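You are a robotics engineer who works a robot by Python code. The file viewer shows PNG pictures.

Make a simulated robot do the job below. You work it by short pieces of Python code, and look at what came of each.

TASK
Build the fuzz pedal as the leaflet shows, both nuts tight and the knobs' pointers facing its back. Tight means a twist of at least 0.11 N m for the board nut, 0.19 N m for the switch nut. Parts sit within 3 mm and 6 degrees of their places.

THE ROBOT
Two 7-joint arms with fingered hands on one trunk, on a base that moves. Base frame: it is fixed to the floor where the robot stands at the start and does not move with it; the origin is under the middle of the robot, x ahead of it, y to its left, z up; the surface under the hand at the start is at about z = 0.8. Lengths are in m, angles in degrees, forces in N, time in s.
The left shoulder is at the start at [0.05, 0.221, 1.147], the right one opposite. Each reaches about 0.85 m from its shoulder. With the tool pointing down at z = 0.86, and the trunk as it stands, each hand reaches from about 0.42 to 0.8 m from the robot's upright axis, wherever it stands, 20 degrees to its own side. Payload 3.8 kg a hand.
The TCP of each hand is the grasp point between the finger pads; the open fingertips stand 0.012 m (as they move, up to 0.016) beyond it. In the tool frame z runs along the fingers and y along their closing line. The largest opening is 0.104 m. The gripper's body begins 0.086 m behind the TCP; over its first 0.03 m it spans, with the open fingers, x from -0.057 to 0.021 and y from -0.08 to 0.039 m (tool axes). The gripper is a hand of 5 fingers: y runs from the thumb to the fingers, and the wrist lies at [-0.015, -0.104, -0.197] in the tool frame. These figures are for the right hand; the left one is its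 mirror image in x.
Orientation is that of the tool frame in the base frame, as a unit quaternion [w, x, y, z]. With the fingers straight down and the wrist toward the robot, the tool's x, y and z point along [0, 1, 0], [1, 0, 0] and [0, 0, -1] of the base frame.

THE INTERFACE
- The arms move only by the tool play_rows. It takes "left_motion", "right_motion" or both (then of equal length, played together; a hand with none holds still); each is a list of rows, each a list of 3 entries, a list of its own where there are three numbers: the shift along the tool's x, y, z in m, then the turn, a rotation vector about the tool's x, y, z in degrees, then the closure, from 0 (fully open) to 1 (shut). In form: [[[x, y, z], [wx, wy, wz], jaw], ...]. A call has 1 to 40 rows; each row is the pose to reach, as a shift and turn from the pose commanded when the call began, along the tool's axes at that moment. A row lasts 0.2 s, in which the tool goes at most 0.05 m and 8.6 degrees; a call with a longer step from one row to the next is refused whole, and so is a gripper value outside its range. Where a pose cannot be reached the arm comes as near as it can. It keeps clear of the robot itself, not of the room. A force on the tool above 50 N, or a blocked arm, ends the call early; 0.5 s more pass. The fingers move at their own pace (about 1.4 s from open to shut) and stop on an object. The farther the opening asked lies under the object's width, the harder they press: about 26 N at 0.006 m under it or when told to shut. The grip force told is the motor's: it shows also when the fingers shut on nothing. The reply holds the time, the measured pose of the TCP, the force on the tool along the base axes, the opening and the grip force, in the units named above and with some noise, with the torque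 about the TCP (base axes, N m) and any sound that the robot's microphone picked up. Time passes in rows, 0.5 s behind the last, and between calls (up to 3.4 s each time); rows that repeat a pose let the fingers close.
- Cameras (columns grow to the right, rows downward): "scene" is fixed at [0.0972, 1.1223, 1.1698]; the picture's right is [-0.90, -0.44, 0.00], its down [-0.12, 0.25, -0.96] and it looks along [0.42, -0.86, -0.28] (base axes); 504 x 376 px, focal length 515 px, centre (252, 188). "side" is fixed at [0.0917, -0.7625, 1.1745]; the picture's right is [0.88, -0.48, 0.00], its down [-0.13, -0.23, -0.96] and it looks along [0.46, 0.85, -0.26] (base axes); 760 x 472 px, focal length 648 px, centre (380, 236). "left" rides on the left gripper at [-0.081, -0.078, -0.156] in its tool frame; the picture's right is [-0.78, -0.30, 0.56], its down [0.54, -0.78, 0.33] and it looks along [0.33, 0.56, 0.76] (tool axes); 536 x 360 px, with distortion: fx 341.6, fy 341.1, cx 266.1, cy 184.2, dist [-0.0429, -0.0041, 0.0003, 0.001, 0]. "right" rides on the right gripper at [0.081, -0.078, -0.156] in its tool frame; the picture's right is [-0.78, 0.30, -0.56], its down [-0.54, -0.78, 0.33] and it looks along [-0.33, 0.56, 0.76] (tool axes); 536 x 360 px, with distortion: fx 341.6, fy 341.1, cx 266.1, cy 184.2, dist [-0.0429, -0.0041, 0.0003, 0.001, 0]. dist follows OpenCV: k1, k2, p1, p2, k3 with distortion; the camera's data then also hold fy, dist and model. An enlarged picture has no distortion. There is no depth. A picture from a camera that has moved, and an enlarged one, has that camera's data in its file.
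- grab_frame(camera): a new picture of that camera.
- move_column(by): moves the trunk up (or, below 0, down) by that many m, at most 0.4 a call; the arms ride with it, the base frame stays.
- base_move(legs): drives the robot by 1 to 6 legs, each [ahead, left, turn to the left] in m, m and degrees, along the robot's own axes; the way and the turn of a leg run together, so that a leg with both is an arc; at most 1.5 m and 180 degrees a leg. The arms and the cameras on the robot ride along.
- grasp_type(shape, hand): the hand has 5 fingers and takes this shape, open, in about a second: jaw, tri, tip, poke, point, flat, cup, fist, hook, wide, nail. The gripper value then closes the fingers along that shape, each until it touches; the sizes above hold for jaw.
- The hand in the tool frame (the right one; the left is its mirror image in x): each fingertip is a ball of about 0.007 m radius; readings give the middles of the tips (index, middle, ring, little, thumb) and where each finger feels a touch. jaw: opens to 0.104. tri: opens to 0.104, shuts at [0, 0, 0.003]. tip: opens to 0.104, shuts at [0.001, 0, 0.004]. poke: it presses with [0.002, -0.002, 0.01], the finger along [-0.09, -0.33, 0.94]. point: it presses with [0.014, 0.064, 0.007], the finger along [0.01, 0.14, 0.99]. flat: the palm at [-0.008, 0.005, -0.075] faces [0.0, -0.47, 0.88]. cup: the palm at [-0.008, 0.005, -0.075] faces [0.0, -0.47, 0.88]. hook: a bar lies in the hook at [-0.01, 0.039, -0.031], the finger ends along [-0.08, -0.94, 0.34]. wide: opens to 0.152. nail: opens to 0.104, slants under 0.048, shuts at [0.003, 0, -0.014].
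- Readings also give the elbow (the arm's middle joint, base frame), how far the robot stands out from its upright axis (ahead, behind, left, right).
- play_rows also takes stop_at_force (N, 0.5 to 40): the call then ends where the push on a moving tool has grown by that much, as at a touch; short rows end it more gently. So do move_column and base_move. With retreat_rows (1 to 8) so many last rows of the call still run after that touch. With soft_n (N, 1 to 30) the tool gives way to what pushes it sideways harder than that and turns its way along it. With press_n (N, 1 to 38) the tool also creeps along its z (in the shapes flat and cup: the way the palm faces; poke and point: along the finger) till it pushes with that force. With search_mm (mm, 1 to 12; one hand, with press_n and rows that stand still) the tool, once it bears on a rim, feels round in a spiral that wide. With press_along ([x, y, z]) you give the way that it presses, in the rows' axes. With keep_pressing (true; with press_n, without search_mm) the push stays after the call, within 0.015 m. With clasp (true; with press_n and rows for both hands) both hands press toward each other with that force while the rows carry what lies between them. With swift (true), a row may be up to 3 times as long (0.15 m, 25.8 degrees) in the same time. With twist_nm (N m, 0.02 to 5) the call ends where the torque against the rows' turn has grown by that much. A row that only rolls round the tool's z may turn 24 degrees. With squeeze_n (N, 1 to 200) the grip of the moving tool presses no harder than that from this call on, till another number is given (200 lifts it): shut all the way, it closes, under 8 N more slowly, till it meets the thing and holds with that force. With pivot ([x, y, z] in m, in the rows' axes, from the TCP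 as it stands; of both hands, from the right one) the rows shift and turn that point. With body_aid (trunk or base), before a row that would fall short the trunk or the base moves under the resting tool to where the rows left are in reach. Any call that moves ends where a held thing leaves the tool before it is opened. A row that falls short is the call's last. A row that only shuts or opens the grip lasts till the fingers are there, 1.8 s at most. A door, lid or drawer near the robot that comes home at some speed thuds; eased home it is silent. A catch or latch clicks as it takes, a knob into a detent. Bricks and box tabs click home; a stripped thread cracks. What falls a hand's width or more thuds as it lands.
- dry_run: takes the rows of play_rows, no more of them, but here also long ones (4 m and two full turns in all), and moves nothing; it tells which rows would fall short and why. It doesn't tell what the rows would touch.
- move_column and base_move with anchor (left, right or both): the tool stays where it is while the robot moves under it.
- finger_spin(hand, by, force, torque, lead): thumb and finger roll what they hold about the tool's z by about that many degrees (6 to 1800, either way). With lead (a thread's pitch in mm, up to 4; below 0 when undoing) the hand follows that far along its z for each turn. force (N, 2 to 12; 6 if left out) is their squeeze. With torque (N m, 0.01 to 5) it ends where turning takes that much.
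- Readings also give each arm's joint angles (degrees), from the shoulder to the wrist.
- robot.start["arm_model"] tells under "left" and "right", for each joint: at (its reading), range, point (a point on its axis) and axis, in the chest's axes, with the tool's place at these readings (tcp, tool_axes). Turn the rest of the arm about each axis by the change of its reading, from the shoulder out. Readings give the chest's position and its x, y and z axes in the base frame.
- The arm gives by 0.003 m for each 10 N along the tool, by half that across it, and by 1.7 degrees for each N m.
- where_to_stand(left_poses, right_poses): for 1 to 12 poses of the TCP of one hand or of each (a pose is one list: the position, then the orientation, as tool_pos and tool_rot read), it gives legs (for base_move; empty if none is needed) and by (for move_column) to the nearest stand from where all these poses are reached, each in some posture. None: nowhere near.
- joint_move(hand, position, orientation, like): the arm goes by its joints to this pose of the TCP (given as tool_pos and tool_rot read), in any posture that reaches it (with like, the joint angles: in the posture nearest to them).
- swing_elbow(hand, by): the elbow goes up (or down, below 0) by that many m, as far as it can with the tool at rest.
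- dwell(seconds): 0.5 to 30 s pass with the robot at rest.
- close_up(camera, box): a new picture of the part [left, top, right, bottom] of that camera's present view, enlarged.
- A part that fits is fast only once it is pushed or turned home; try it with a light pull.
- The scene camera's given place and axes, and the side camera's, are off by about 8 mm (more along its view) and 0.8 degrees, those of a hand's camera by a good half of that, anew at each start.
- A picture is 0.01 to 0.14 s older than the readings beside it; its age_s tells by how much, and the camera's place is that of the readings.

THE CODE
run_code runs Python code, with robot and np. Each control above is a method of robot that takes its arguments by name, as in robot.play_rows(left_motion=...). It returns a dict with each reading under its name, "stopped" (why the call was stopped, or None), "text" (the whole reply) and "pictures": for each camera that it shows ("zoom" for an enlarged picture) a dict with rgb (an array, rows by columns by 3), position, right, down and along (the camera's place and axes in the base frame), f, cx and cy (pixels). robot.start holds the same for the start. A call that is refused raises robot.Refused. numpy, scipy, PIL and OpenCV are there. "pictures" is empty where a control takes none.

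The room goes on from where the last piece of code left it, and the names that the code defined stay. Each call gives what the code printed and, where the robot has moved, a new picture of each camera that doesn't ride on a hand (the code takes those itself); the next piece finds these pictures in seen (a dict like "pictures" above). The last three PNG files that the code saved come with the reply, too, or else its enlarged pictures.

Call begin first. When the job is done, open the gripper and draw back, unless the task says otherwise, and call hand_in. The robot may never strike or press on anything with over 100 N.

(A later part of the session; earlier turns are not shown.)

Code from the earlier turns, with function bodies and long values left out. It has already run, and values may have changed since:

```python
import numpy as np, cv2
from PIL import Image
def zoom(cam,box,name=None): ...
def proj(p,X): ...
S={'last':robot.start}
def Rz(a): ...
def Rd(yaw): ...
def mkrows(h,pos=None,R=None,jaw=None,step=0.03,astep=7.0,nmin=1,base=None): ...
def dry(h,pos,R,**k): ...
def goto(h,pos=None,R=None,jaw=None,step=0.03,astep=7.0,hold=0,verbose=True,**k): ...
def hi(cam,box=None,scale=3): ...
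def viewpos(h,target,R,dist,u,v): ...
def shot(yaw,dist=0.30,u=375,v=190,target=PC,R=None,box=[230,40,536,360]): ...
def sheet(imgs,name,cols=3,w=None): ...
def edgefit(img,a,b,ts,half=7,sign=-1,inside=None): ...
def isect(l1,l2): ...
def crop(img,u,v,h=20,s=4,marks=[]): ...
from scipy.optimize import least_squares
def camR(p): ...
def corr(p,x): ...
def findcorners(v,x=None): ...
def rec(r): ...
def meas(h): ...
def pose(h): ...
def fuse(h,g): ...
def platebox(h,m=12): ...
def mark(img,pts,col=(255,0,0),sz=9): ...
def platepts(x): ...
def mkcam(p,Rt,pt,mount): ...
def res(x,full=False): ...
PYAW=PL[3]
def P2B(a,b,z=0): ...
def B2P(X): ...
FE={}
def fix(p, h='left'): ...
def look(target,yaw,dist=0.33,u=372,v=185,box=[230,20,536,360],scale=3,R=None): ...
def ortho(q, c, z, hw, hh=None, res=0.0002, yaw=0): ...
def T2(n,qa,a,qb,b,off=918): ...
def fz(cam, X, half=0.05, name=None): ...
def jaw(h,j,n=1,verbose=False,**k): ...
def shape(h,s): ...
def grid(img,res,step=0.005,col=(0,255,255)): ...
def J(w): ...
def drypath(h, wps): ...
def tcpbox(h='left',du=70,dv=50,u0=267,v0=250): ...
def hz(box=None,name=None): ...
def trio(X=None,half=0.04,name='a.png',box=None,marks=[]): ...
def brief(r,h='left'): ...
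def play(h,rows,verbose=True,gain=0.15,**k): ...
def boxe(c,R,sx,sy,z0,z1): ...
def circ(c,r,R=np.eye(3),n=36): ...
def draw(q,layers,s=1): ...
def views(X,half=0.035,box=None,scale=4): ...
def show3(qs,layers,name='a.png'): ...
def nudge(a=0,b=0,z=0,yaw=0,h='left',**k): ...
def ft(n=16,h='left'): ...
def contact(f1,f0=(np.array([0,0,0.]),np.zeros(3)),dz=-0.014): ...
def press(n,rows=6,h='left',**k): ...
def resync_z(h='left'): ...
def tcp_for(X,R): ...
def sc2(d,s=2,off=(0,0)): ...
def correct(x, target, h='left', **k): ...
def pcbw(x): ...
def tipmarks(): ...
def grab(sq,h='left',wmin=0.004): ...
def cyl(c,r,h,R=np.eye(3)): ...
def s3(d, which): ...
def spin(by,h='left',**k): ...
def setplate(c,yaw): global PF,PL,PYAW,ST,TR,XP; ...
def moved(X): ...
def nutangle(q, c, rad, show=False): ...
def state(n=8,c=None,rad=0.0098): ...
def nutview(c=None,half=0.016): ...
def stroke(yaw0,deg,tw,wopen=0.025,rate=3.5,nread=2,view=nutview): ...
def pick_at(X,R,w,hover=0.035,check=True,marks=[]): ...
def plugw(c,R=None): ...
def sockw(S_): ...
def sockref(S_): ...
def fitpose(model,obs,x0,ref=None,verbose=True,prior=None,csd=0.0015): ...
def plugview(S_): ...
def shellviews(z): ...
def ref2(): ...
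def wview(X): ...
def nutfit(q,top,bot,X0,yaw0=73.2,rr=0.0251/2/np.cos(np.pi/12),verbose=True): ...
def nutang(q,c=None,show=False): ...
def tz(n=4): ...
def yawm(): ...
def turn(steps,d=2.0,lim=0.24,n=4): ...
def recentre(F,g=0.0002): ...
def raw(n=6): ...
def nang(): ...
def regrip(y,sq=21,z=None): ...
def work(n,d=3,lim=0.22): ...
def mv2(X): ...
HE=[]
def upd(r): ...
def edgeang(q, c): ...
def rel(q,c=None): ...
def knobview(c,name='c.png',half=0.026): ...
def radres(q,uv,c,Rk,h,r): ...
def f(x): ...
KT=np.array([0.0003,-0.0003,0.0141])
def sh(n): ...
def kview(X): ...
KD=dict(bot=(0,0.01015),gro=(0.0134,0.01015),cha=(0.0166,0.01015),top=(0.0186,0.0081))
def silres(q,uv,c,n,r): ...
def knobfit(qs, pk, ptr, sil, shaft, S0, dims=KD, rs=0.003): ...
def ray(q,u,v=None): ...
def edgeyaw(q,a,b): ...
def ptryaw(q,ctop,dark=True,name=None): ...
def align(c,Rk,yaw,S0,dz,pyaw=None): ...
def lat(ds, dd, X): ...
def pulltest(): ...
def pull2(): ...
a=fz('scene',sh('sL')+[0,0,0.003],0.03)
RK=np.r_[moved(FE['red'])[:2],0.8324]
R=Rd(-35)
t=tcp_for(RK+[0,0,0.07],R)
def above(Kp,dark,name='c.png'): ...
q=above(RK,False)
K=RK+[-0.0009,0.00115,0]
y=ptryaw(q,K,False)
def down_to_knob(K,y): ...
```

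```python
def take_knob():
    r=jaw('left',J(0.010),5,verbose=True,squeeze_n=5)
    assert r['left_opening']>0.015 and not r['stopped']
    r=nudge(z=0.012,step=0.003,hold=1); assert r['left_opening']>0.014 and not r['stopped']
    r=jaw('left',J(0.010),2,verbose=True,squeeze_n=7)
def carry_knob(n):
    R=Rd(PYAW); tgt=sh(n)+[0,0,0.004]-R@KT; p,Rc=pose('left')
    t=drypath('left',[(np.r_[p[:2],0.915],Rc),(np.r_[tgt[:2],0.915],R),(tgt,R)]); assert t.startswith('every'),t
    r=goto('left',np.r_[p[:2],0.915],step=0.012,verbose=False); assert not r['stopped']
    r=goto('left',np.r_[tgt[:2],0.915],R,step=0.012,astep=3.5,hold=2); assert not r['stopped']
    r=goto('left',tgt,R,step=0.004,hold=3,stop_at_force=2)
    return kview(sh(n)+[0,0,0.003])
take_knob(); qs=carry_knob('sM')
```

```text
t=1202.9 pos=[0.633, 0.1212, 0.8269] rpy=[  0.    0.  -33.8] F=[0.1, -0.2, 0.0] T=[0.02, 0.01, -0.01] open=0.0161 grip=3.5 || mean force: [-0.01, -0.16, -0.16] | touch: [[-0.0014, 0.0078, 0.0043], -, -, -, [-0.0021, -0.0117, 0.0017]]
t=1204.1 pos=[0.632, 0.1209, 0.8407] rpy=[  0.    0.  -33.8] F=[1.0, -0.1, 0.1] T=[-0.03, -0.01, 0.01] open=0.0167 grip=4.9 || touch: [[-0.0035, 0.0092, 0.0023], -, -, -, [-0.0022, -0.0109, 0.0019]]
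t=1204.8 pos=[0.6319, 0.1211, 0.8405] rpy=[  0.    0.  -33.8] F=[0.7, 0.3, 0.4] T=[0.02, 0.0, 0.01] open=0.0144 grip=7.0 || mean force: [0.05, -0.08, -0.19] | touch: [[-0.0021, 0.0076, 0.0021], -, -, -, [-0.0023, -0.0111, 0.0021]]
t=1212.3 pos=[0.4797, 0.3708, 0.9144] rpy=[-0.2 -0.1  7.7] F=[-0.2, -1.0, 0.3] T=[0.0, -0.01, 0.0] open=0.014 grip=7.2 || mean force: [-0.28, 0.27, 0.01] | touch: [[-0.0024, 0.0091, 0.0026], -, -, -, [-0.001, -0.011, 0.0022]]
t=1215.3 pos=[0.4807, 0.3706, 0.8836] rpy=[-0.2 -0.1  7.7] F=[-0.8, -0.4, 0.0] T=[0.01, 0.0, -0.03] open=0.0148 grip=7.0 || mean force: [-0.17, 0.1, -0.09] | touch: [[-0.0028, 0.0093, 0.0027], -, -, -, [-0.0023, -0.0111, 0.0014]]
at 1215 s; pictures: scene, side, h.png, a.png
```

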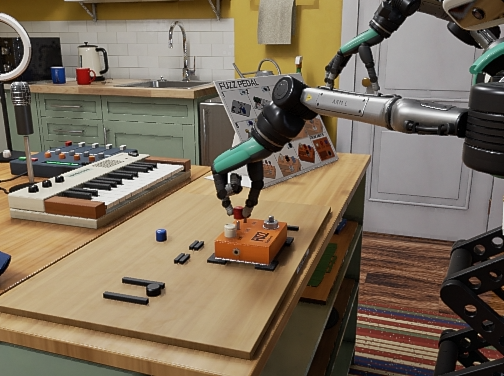

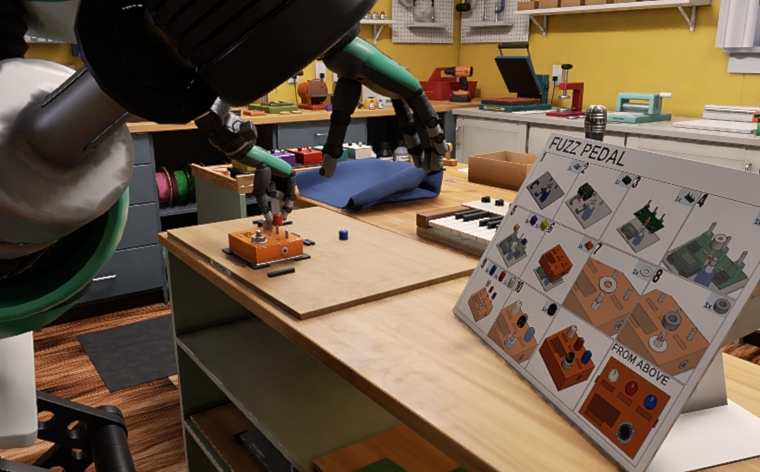

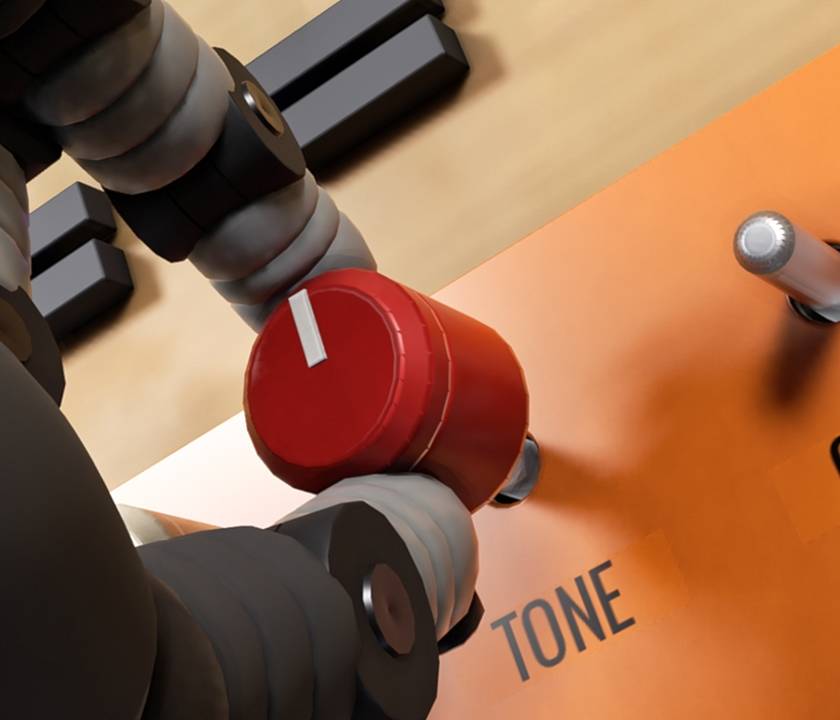

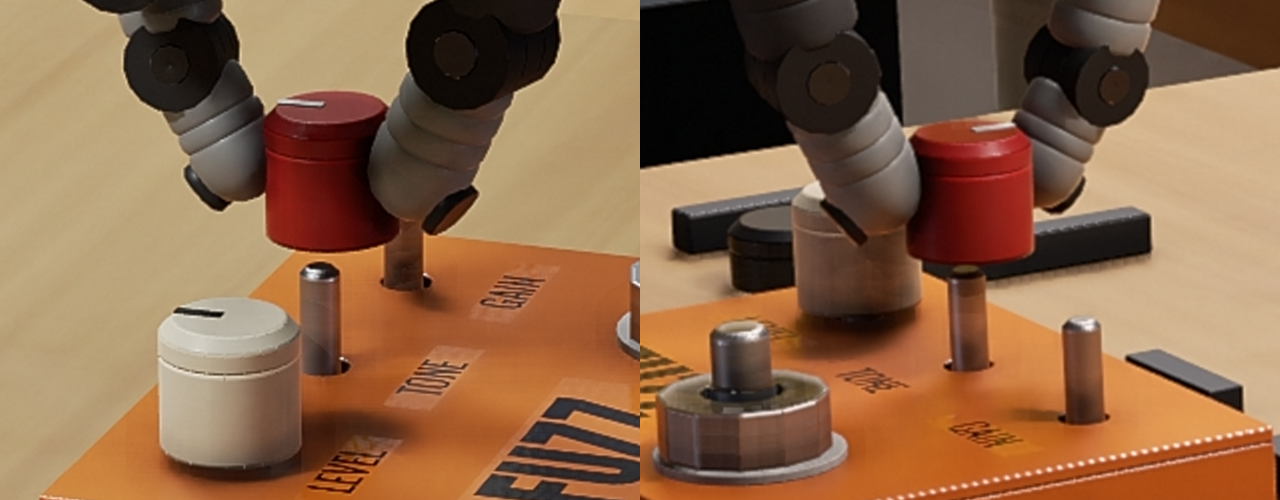

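```python
pk=dict(bot=[(508,345),(523,375),(529,410),(522,448),(503,484),(485,505)],gro=[(425,303),(443,335),(451,372),(449,405),(437,440),(420,462)],
 cha=[(345,268),(372,272),(400,290),(420,320),(431,360),(428,405),(410,445),(305,491),(275,478),(252,445),(243,400),(250,355)],top=[(398,330),(402,365),(394,405),(372,443)])
c,Rk,yaw=knobfit(qs,pk,[(288,297),(304,289),(327,359),(311,367)],{1:[(266,399,228),(264,392,122)],2:[(908,1034,243),(911,1031,146)]},{1:[(299,339,280),(301,341,360)],2:[(947,986,285),(950,988,355)]},sh('sM'))
y=ptryaw(qs[0],c+Rk[:,2]*0.0186,False); e=edgeyaw(qs[0],(110,491),(839,47)); print(y,e)
r=align(c,Rk,y,sh('sM'),0.002,pyaw=e)
qs=kview(sh('sM')+[0,0,0.003])
```

```text
bottom - shaft top mm [-0.24 -4.02  5.02] tilt [-0.28  1.33] pointer 8.002786585572796 cam [-0.1 -1.1  0.   0.3 -0.2] rms 0.87
5.914800854211762 7.546086463774458
t=1216.9 pos=[0.4786, 0.376, 0.8806] rpy=[ 0.1 -1.3  9.5] F=[0.0, 0.2, 0.2] T=[-0.04, -0.02, -0.04] open=0.0148 grip=7.1 || mean force: [0.43, -0.06, -0.18] | touch: [[-0.0023, 0.0097, 0.0032], -, -, -, [-0.0013, -0.0101, 0.0022]]
at 1217 s; pictures: scene, side, h.png, a.png
```

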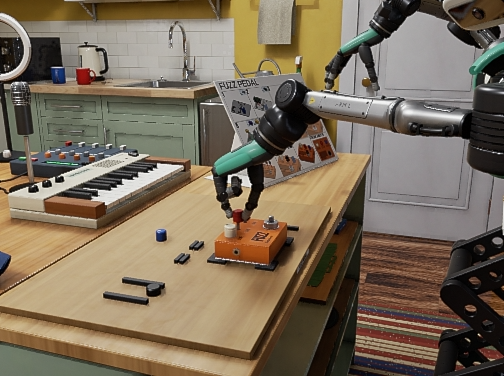

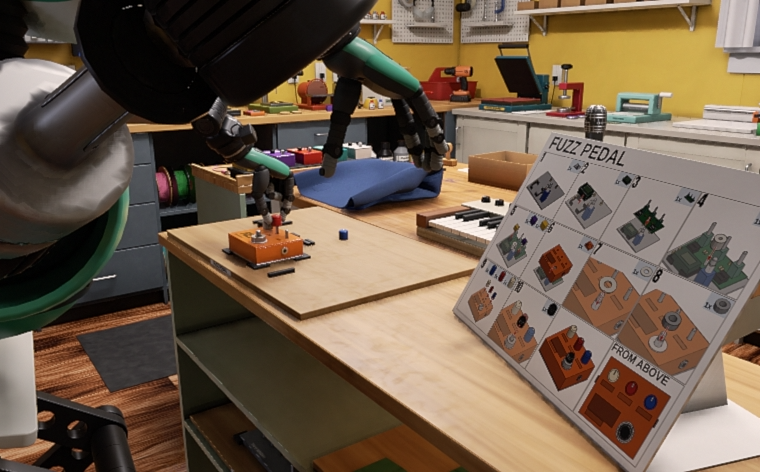

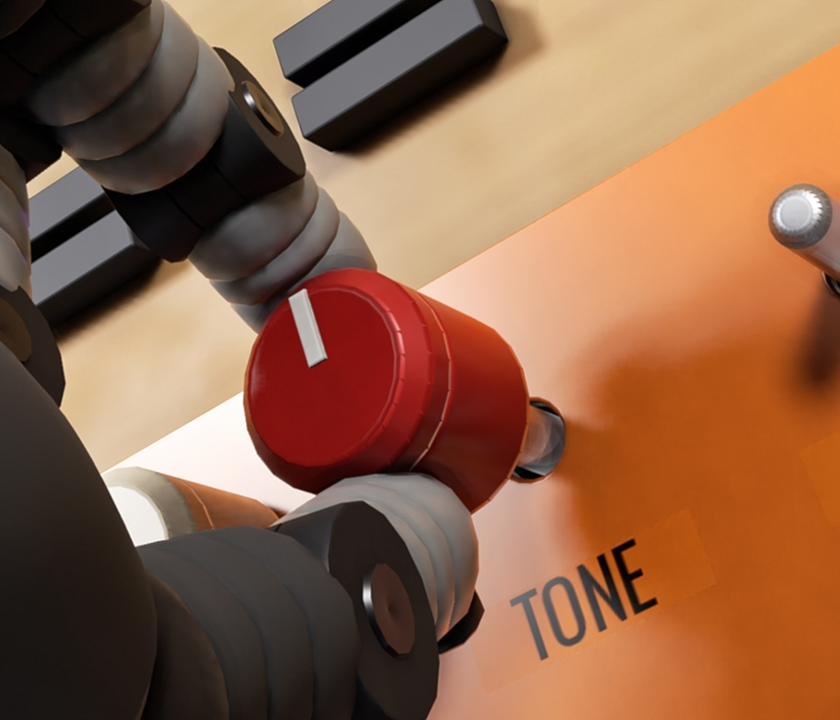

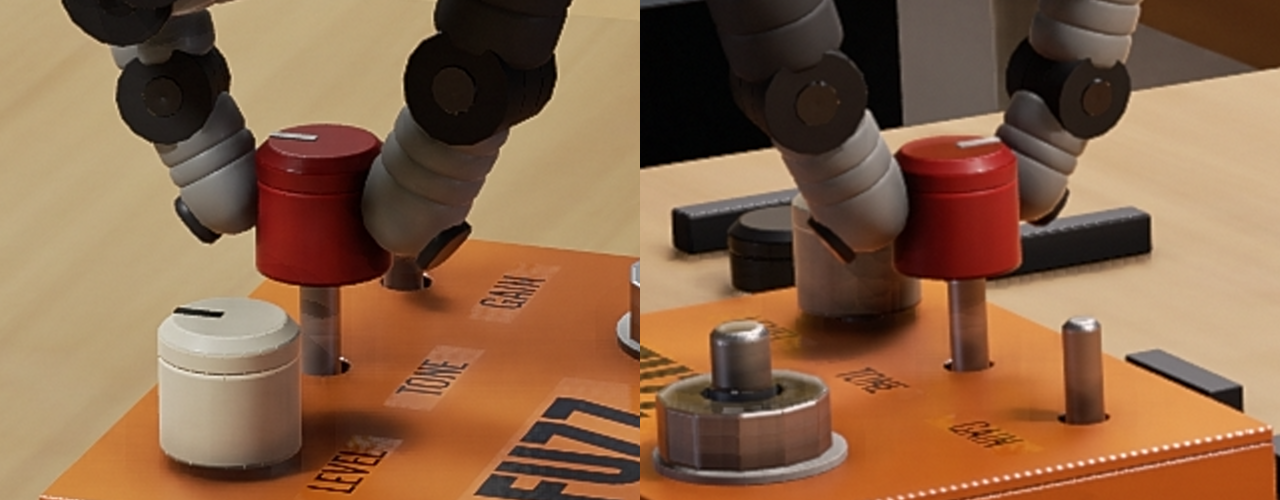

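```python
def shift(ds,dd,X,dyaw=0):
    d=lat(ds,dd,X); print(d); p,R=pose('left'); r=goto('left',p-np.r_[d,0],Rz(dyaw)@R,step=0.0005,hold=2,gain=0,stop_at_force=2); return kview(X+[0,0,0.003])
qs=shift(4.5,-7.5,sh('sM'))
print('pointer',ptryaw(qs[0],sh('sM')+[0,0,0.0206],False,'c.png'))
```

```text
[-0.001   0.0006]
t=1218.1 pos=[0.4801, 0.3757, 0.8804] rpy=[ 0.1 -1.3  9.5] F=[0.3, -0.7, -0.6] T=[-0.01, -0.01, 0.0] open=0.0148 grip=7.2 || mean force: [-0.13, -0.1, -0.24] | touch: [[-0.0027, 0.0088, 0.0033], -, -, -, [-0.0015, -0.0108, 0.0022]]
pointer 8.344193189657641
at 1218 s; pictures: scene, side, h.png, a.png, c.png
```

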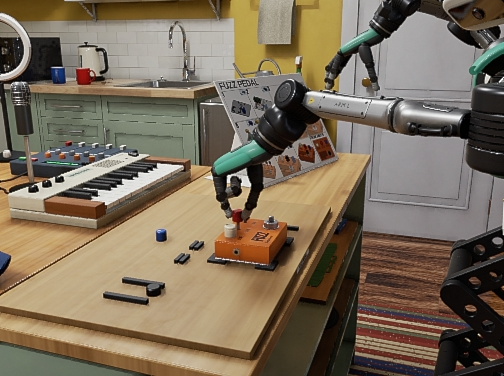

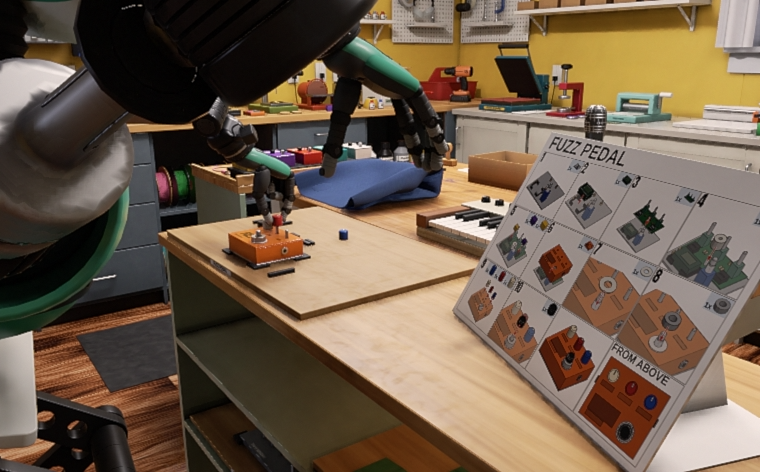

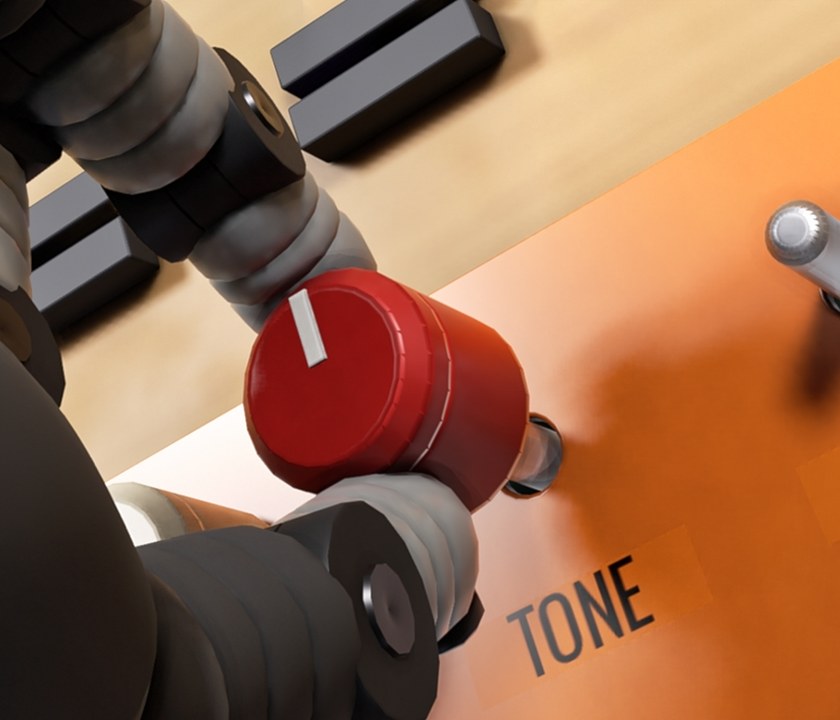

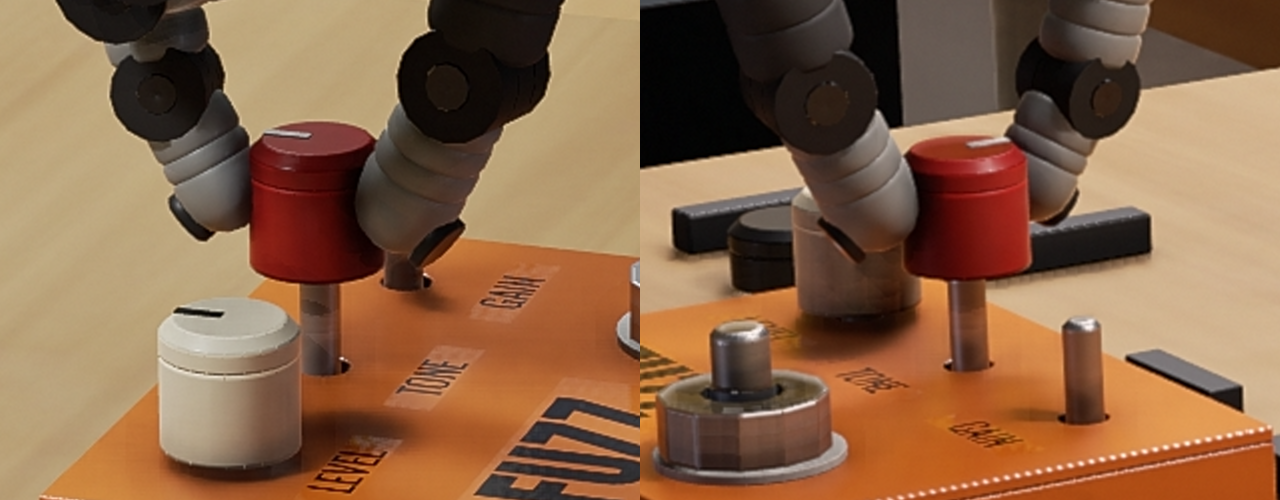

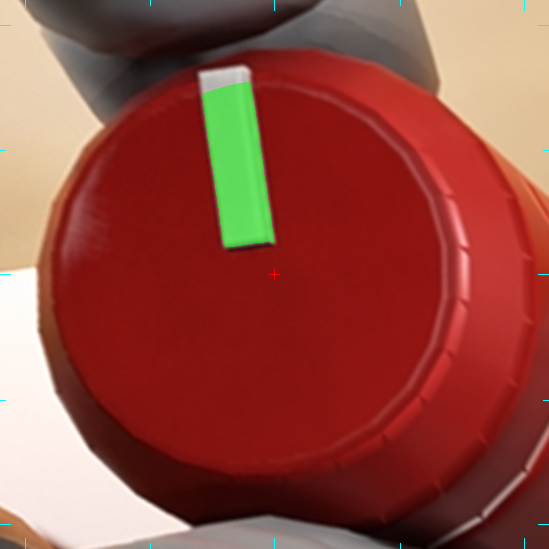

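```python
nudge(a=-0.0003,step=0.0005,verbose=False)
z0=pose('left')[0][2]
r=nudge(z=-0.0145,step=0.0006,stop_at_force=2.2,hold=1); print(z0-pose('left')[0][2])
qs=kview(sh('sM')+[0,0,0.003]); print('pointer',ptryaw(qs[0],sh('sM')+[0,0,0.0064],False))
```

```text
t=1224.0 pos=[0.4821, 0.3755, 0.8671] rpy=[ 0.1 -1.3  9.5] F=[-1.0, -0.3, -0.5] T=[0.01, 0.02, -0.01] open=0.0163 grip=6.9 || touch: [[-0.0019, 0.0087, 0.0027], -, -, -, [-0.0029, -0.0102, 0.0012]]
0.014499999999999846
pointer 7.703763121378212
at 1224 s; pictures: scene, side, h.png, a.png
```

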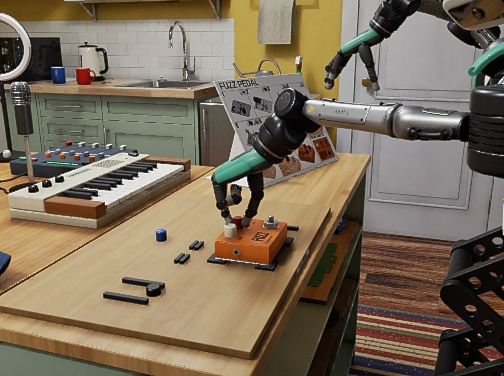

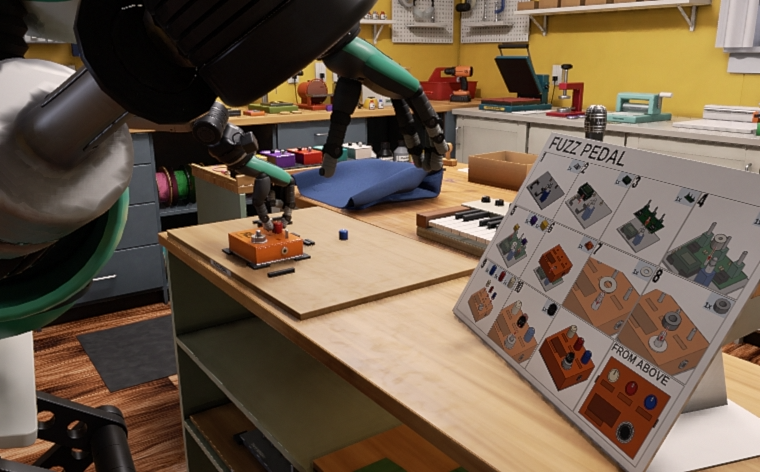

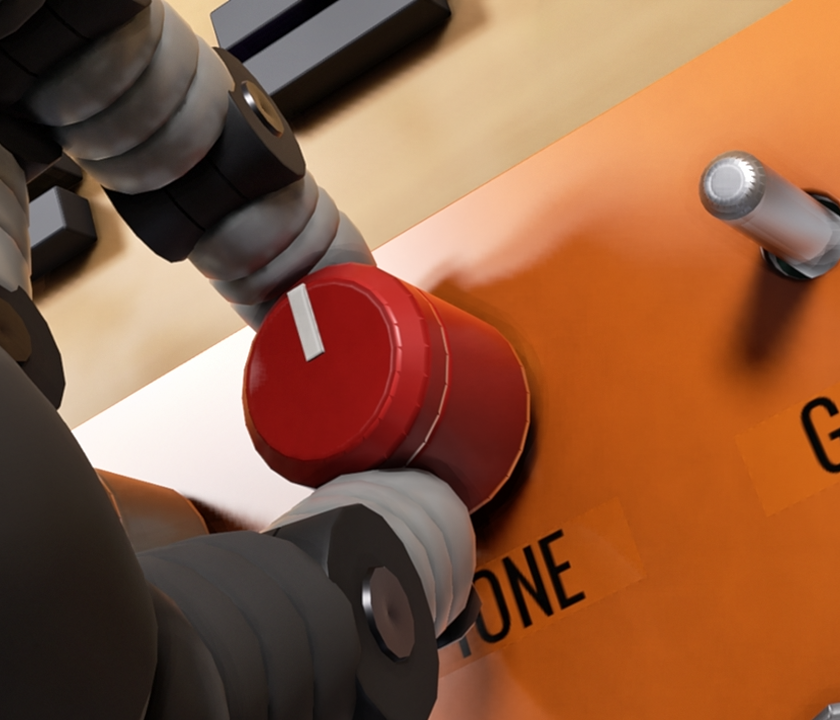

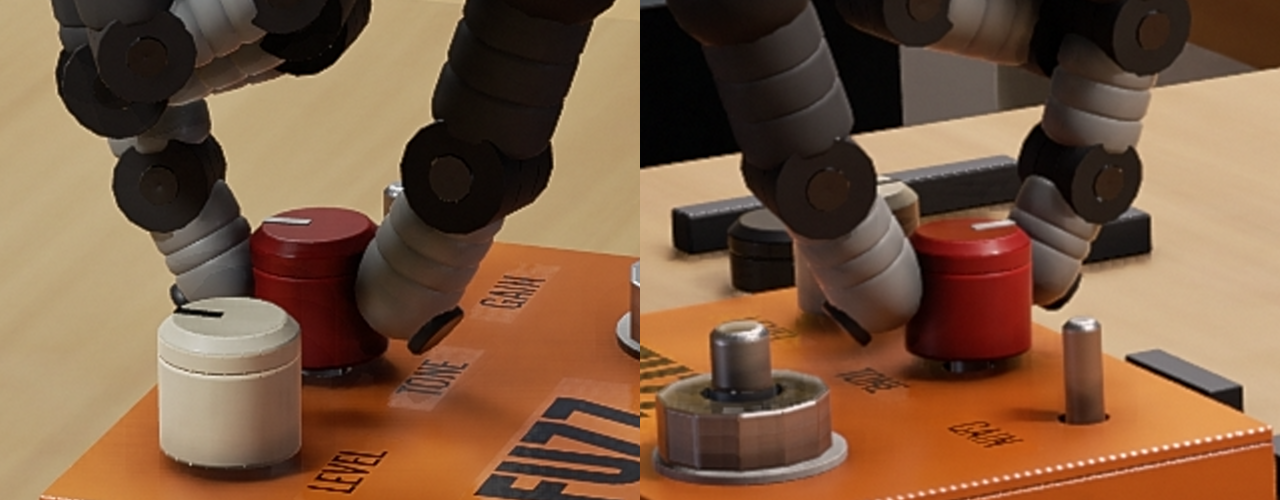

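```python
def pushhome(n,dark,dz=0.0055):
    k=len(HE); r=jaw('left',J(0.008),3,squeeze_n=11)
    r=nudge(z=-dz,step=0.0003,stop_at_force=7,hold=1)
    if len(HE)==k: print('no snap'); return kview(sh(n)+[0,0,0.003])
    resync_z(); r=jaw('left',J(0.030),3,squeeze_n=6)
    pull2()
    qs=kview(sh(n)+[0,0,0.003]); print('pointer',ptryaw(qs[0],sh(n)+[0,0,0.0064],dark)); return qs
qs=pushhome('sM',False)
```

```text
SOUND 1229.0 ['heard: snap']
t=1229.0 pos=[0.4795, 0.3753, 0.8678] rpy=[ 0.1 -1.4  9.5] F=[0.5, 2.2, 3.0] T=[0.02, 0.0, -0.05] open=0.0145 grip=11.0 || touch: [[-0.0035, 0.008, 0.0032], -, -, -, [-0.0037, -0.0117, 0.0024]] | heard: snap | stopped in row 19 (left hand): FORCE
  pull 0.8646 [-2.29, 1.2, 0.09] 8.2
  pull 0.8649 [-2.44, 0.69, -0.69] 7.8
  pull 0.8649 [-2.83, 0.52, -0.76] 7.9
  pull 0.8658 [-2.23, 0.42, -1.67] 8.7
pointer 4.674713167567195
at 1239 s; pictures: scene, side, h.png, a.png
```

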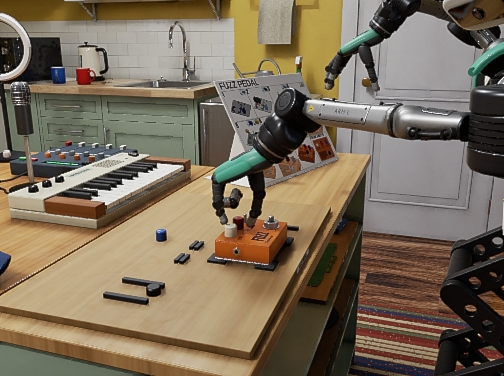

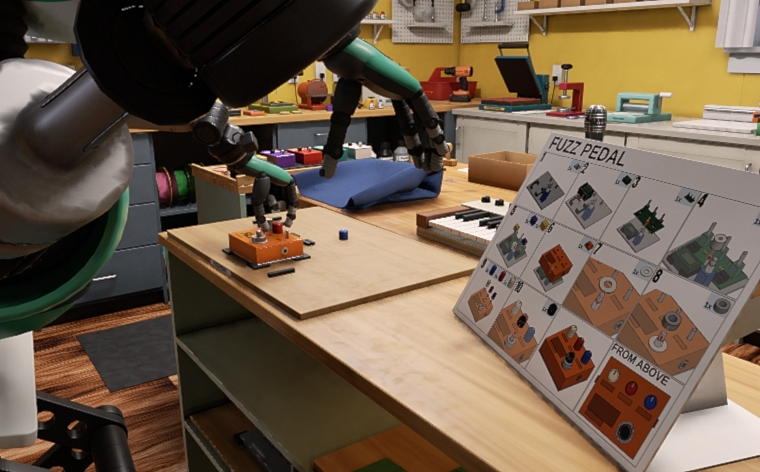

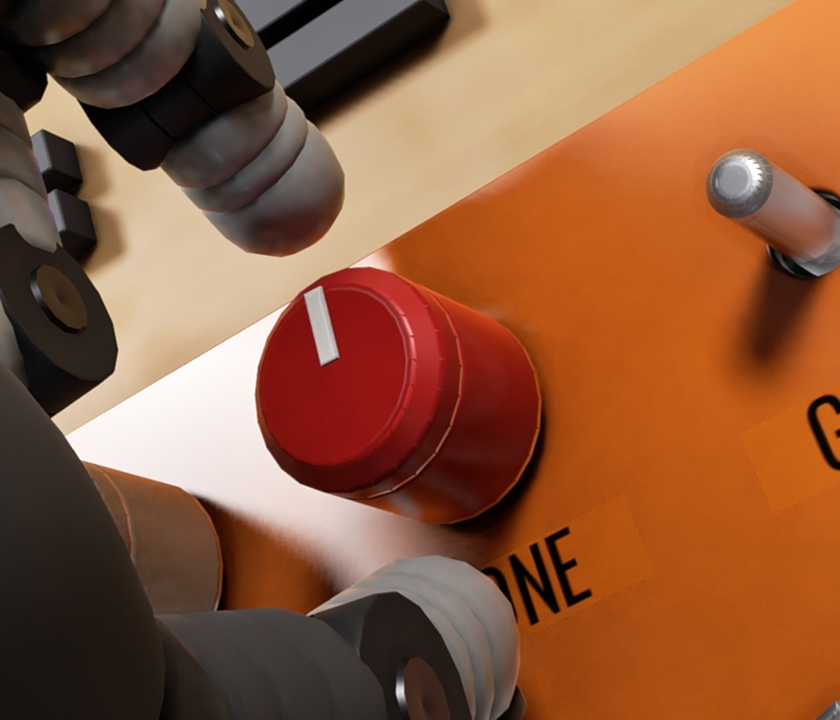

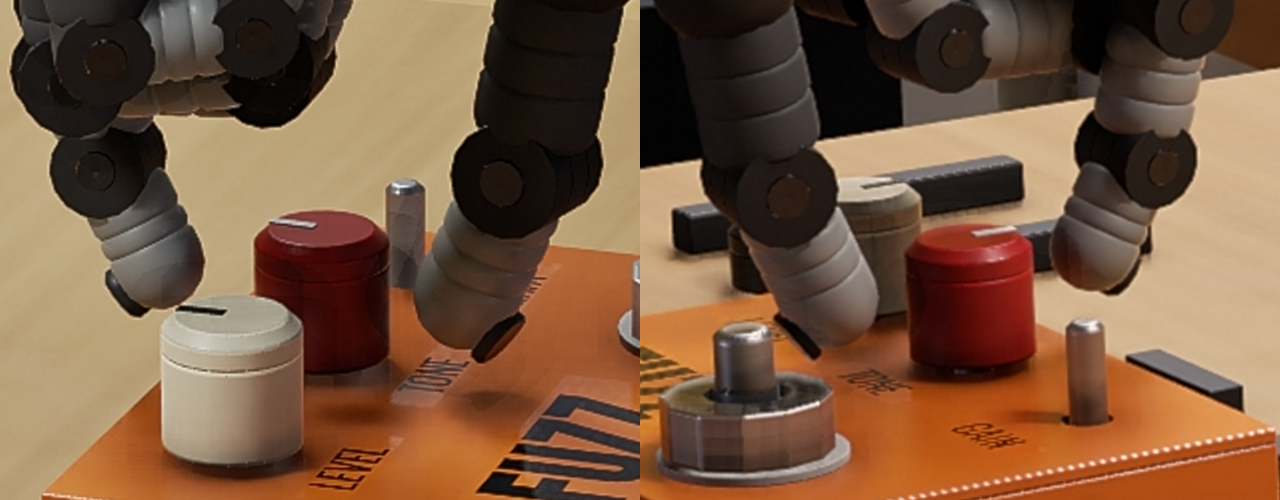

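```python
q=qs[0]; e=edgeyaw(q,(66,434),(793,0)); y=ptryaw(q,sh('sM')+[0,0,0.0064],False,'c.png'); print(e,y)
# centre the pinch on the knob
pk=dict(bot=[(515,338),(534,368),(541,405),(535,445),(515,482),(487,510),(450,524)],gro=[(438,300),(456,332),(463,372),(459,405),(446,440),(425,470),(395,491)],
 cha=[(358,266),(385,270),(412,288),(432,318),(443,358),(440,402),(422,442),(390,476),(350,492),(300,483),(268,450),(256,400),(262,352)])
def f(x): return np.array([radres(q,u,x,np.eye(3),*KD[k]) for k,L in pk.items() for u in L])*1000
s=least_squares(f,sh('sM')-[0,0,0.012],x_scale=0.001); p,R=pose('left'); kt=R.T@(s.x-p); print(kt,s.fun.std())
d=R@np.r_[kt[:2]-np.array([0.0005,-0.0005]),0]
goto('left',p+np.r_[d[:2],0],Rd(yawm()),step=0.001,astep=1,hold=2,gain=0)
r=jaw('left',J(0.010),4,verbose=True,squeeze_n=6)
qs=kview(sh('sM')+[0,0,0.003]); y0=ptryaw(qs[0],sh('sM')+[0,0,0.0064],False); print(y0)
r=nudge(yaw=3,astep=1,hold=2); raw(4)
qs=kview(sh('sM')+[0,0,0.003]); print(ptryaw(qs[0],sh('sM')+[0,0,0.0064],False))
```

```text
7.79866057758565 4.674713167567195
[-0.0031 -0.002   0.0155] 0.11715714258858916
t=1240.1 pos=[0.48, 0.3702, 0.8686] rpy=[-0.3 -0.2  9.3] F=[-0.8, -0.5, 0.0] T=[0.01, -0.02, 0.02] open=0.0318 grip=0.0 || mean force: [0.14, 0.14, -0.16]
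t=1241.8 pos=[0.4802, 0.3702, 0.8685] rpy=[-0.3 -0.2  9.3] F=[-0.1, 0.1, 0.6] T=[0.0, -0.01, 0.04] open=0.0171 grip=5.9 || mean force: [0.32, 0.3, 0.0] | touch: [[-0.0013, 0.0102, 0.0037], -, -, -, [0.0012, -0.0091, 0.0029]]
4.463856831582049
t=1242.9 pos=[0.4789, 0.3719, 0.8676] rpy=[-0.3 -0.2 12.8] F=[2.0, 0.3, 0.2] T=[-0.02, 0.02, 0.01] open=0.0177 grip=3.1 || mean force: [1.88, 0.27, 0.52] | touch: [[-0.0019, 0.011, 0.0045], -, -, -, [0.0006, -0.0092, 0.0016]]
12.7 Tz [-0.03  0.02  0.04  0.01] mean [-0.005 -0.025  0.01 ] F [ 1.4  0.2 -0.1] sd [0.1 0.2 0.2] open 0.0177
4.537357361130565
at 1245 s; pictures: scene, side, c.png, h.png, a.png
```

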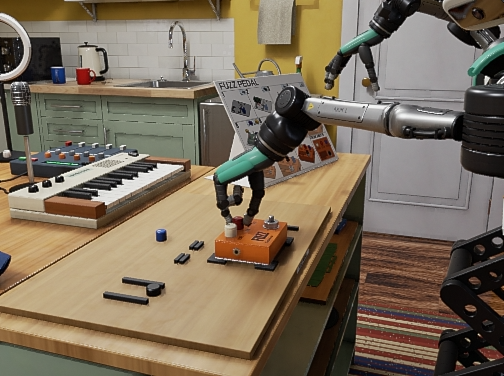

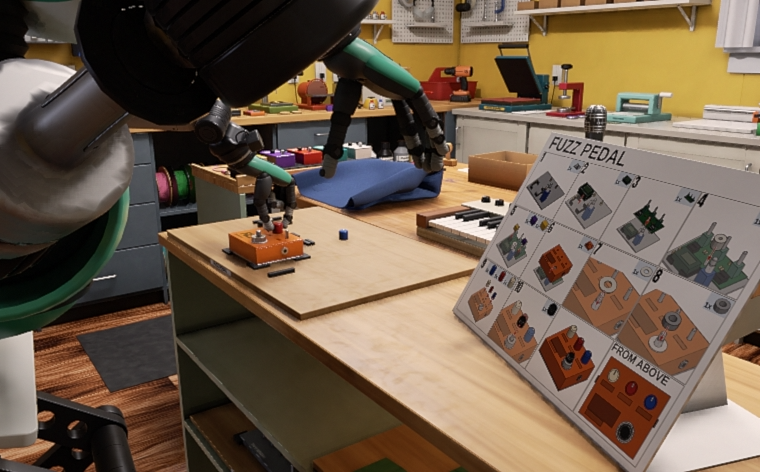

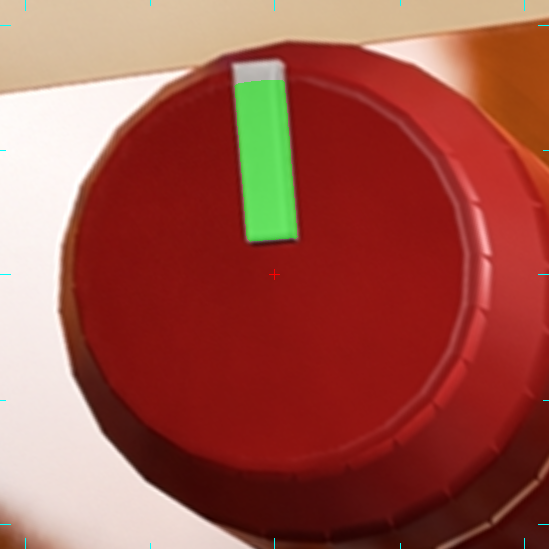

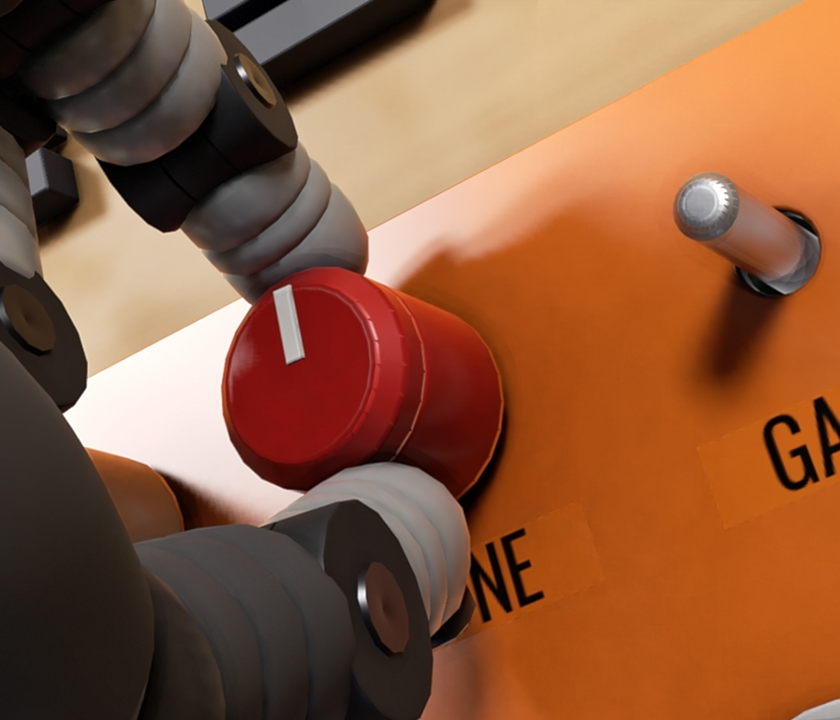

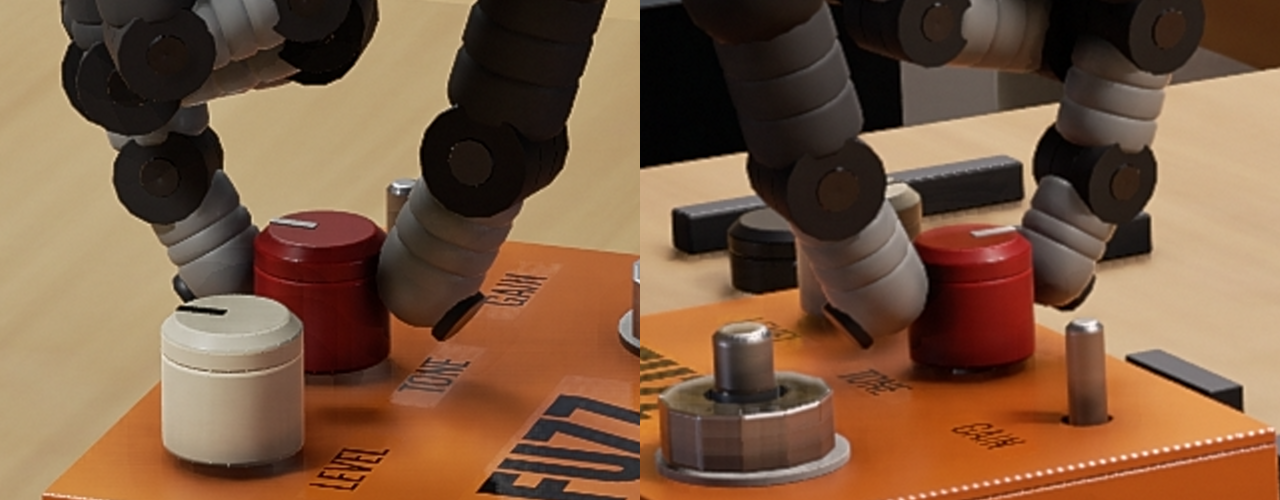

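```python
for i in range(3):
    r=nudge(yaw=2.5,astep=1,hold=1,verbose=False); T,F=raw(4)
    q=fix(hi('left',[215,185,355,305],6)); y=ptryaw(q,sh('sM')+[0,0,0.0064],False); print('pointer',y,S['last']['left_gripper_force'])
    if y>6.5 or T[2]<-0.05: break
r=jaw('left',J(0.032),3,verbose=True,squeeze_n=6)
qs=kview(sh('sM')+[0,0,0.003]); print(ptryaw(qs[0],sh('sM')+[0,0,0.0064],False))
```

```text
15.1 Tz [ 0.02 -0.02  0.01 -0.03] mean [-0.017 -0.005 -0.005] F [ 0.6 -0.6  0.2] sd [0.6 0.2 0.3] open 0.0179
pointer 4.662714017916509 5.5
17.4 Tz [ 0.02 -0.02 -0.02  0.  ] mean [-0.005 -0.01  -0.005] F [1.3 1.1 0. ] sd [0.2 0.2 0.2] open 0.0169
pointer 4.884944490297599 6.0
20.0 Tz [ 0.01 -0.04 -0.04 -0.03] mean [-0.012  0.01  -0.025] F [0.9 0.2 0.2] sd [0.2 0.3 0.1] open 0.015
pointer 5.385164336701866 6.0
t=1255.7 pos=[0.4789, 0.3718, 0.8668] rpy=[-0.3 -0.  20. ] F=[0.6, -0.3, -0.9] T=[0.01, 0.0, 0.0] open=0.0308 grip=0.1 || mean force: [0.27, -0.07, -0.13]
5.268628213066258
at 1256 s; pictures: scene, side, h.png, a.png
```

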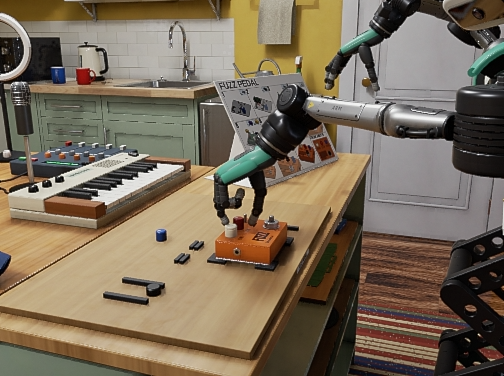

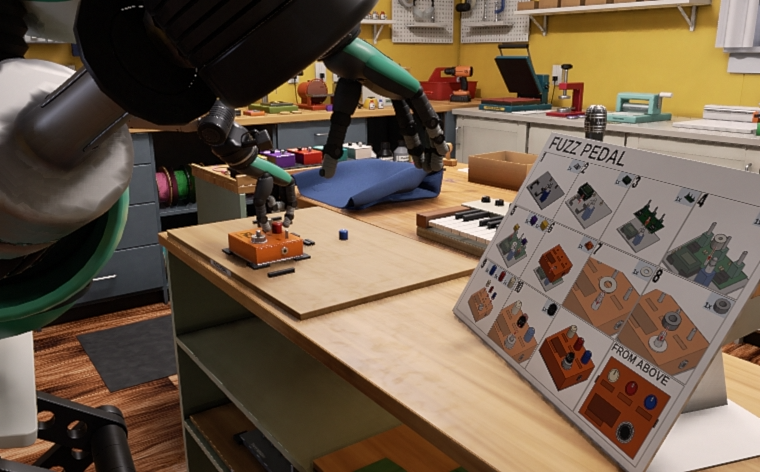

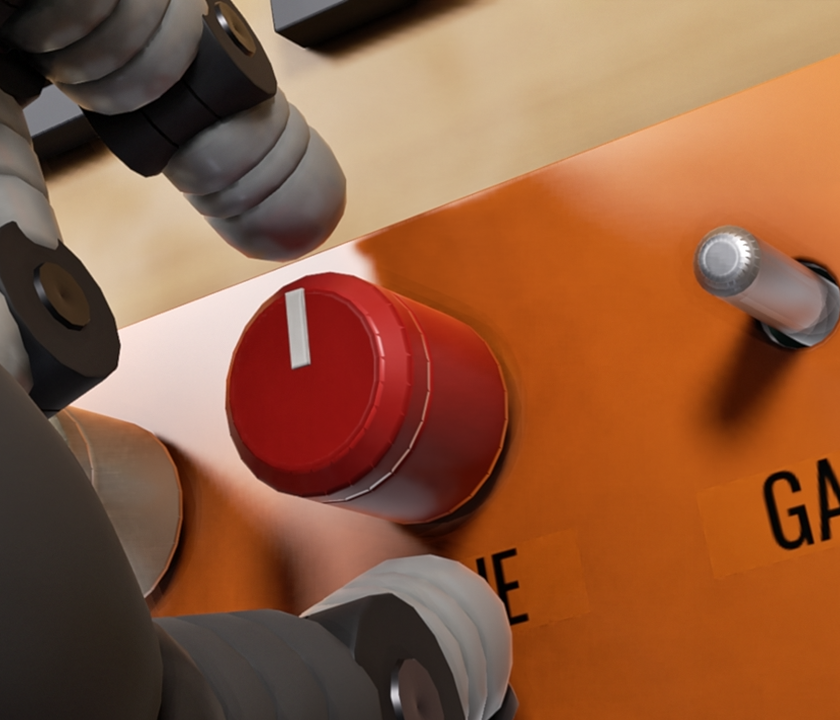

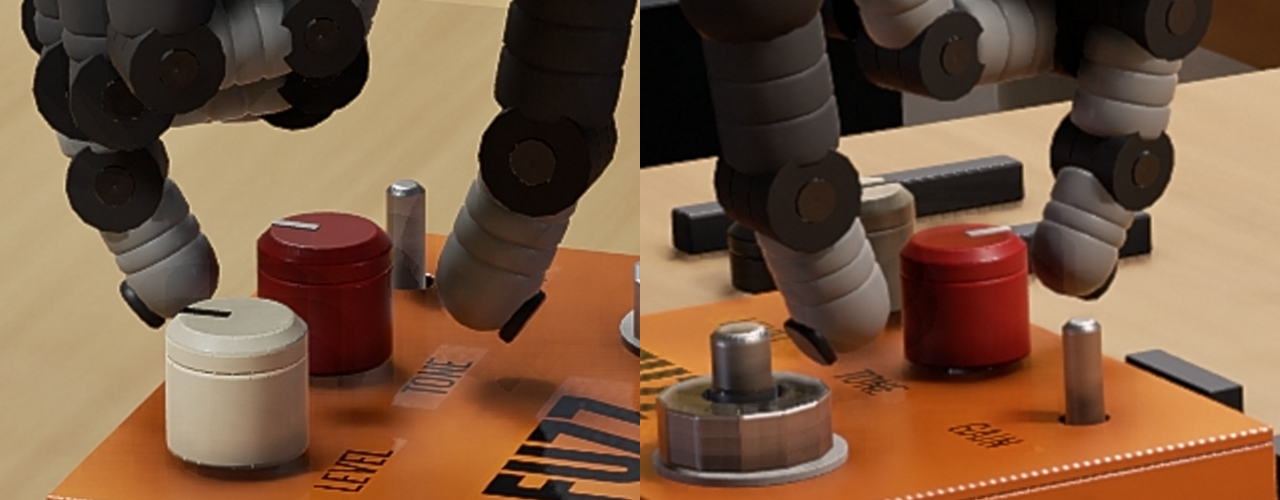

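```python
print('pedal',edgeyaw(qs[0],(120,330),(839,54)))
r=nudge(z=0.05,step=0.005,verbose=False)
BK=np.r_[moved(FE['blue'])[:2],0.8324]; print(BK)
R=Rd(75); t=tcp_for(BK+[0,0,0.07],R)
d=drypath('left',[(np.r_[t[:2],0.92],R),(t,R),(tcp_for(BK-[0,0,0.008],R),R)]); print(d); assert d.startswith('every')
r=goto('left',np.r_[t[:2],0.92],R,jaw=J(0.036),step=0.02,astep=4,verbose=False)
r=goto('left',t,R,step=0.008,hold=3)
q=above(BK,False)
```

```text
pedal 8.320587607611543
[0.628  0.3939 0.8324]
every row is in reach
t=1263.3 pos=[0.627, 0.3953, 0.9028] rpy=[-0.   0.2 74.8] F=[0.8, -0.2, -0.8] T=[-0.02, -0.01, 0.02] open=0.0343 grip=0.0 || mean force: [-0.17, 0.01, 0.1]
at 1263 s; pictures: scene, side, c.png
```

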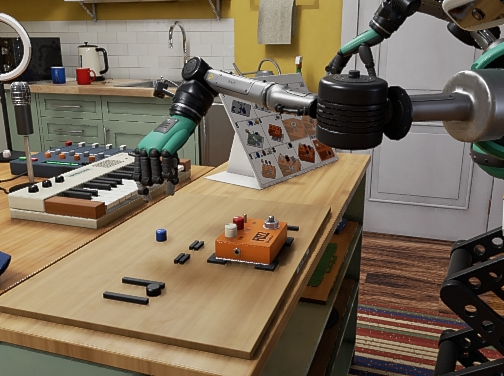

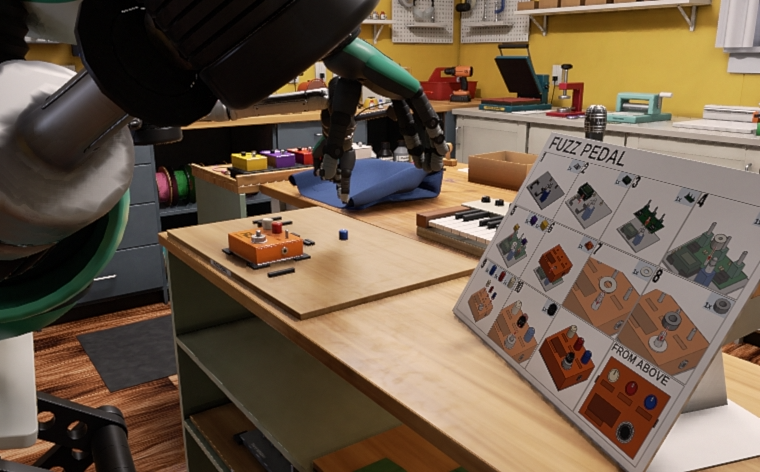

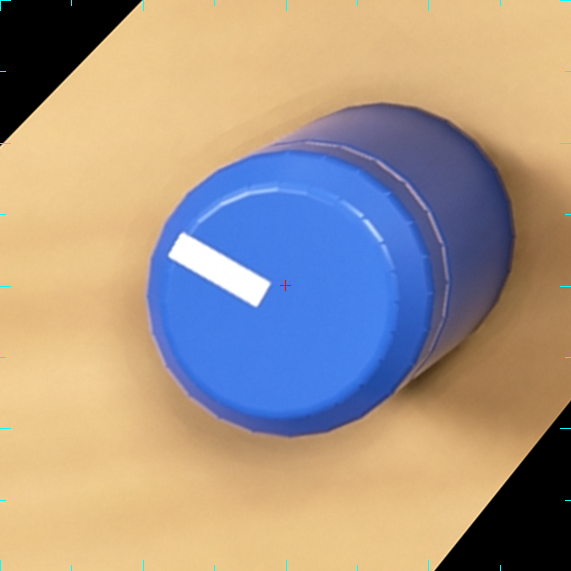

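```python
K=BK+[(285.5-302)*0.00007,(285.5-277)*0.00007,0]; y=ptryaw(q,K,False); print(y)
qs=down_to_knob(K,y)
```

```text
60.16564934223721
t=1267.5 pos=[0.6255, 0.394, 0.8248] rpy=[-0.2 -0.3 60.5] F=[-0.3, 0.3, 0.0] T=[-0.03, -0.03, -0.02] open=0.0321 grip=0.1 || mean force: [-0.3, 0.35, 0.23]
at 1268 s; pictures: scene, side, a.png, h.png
```

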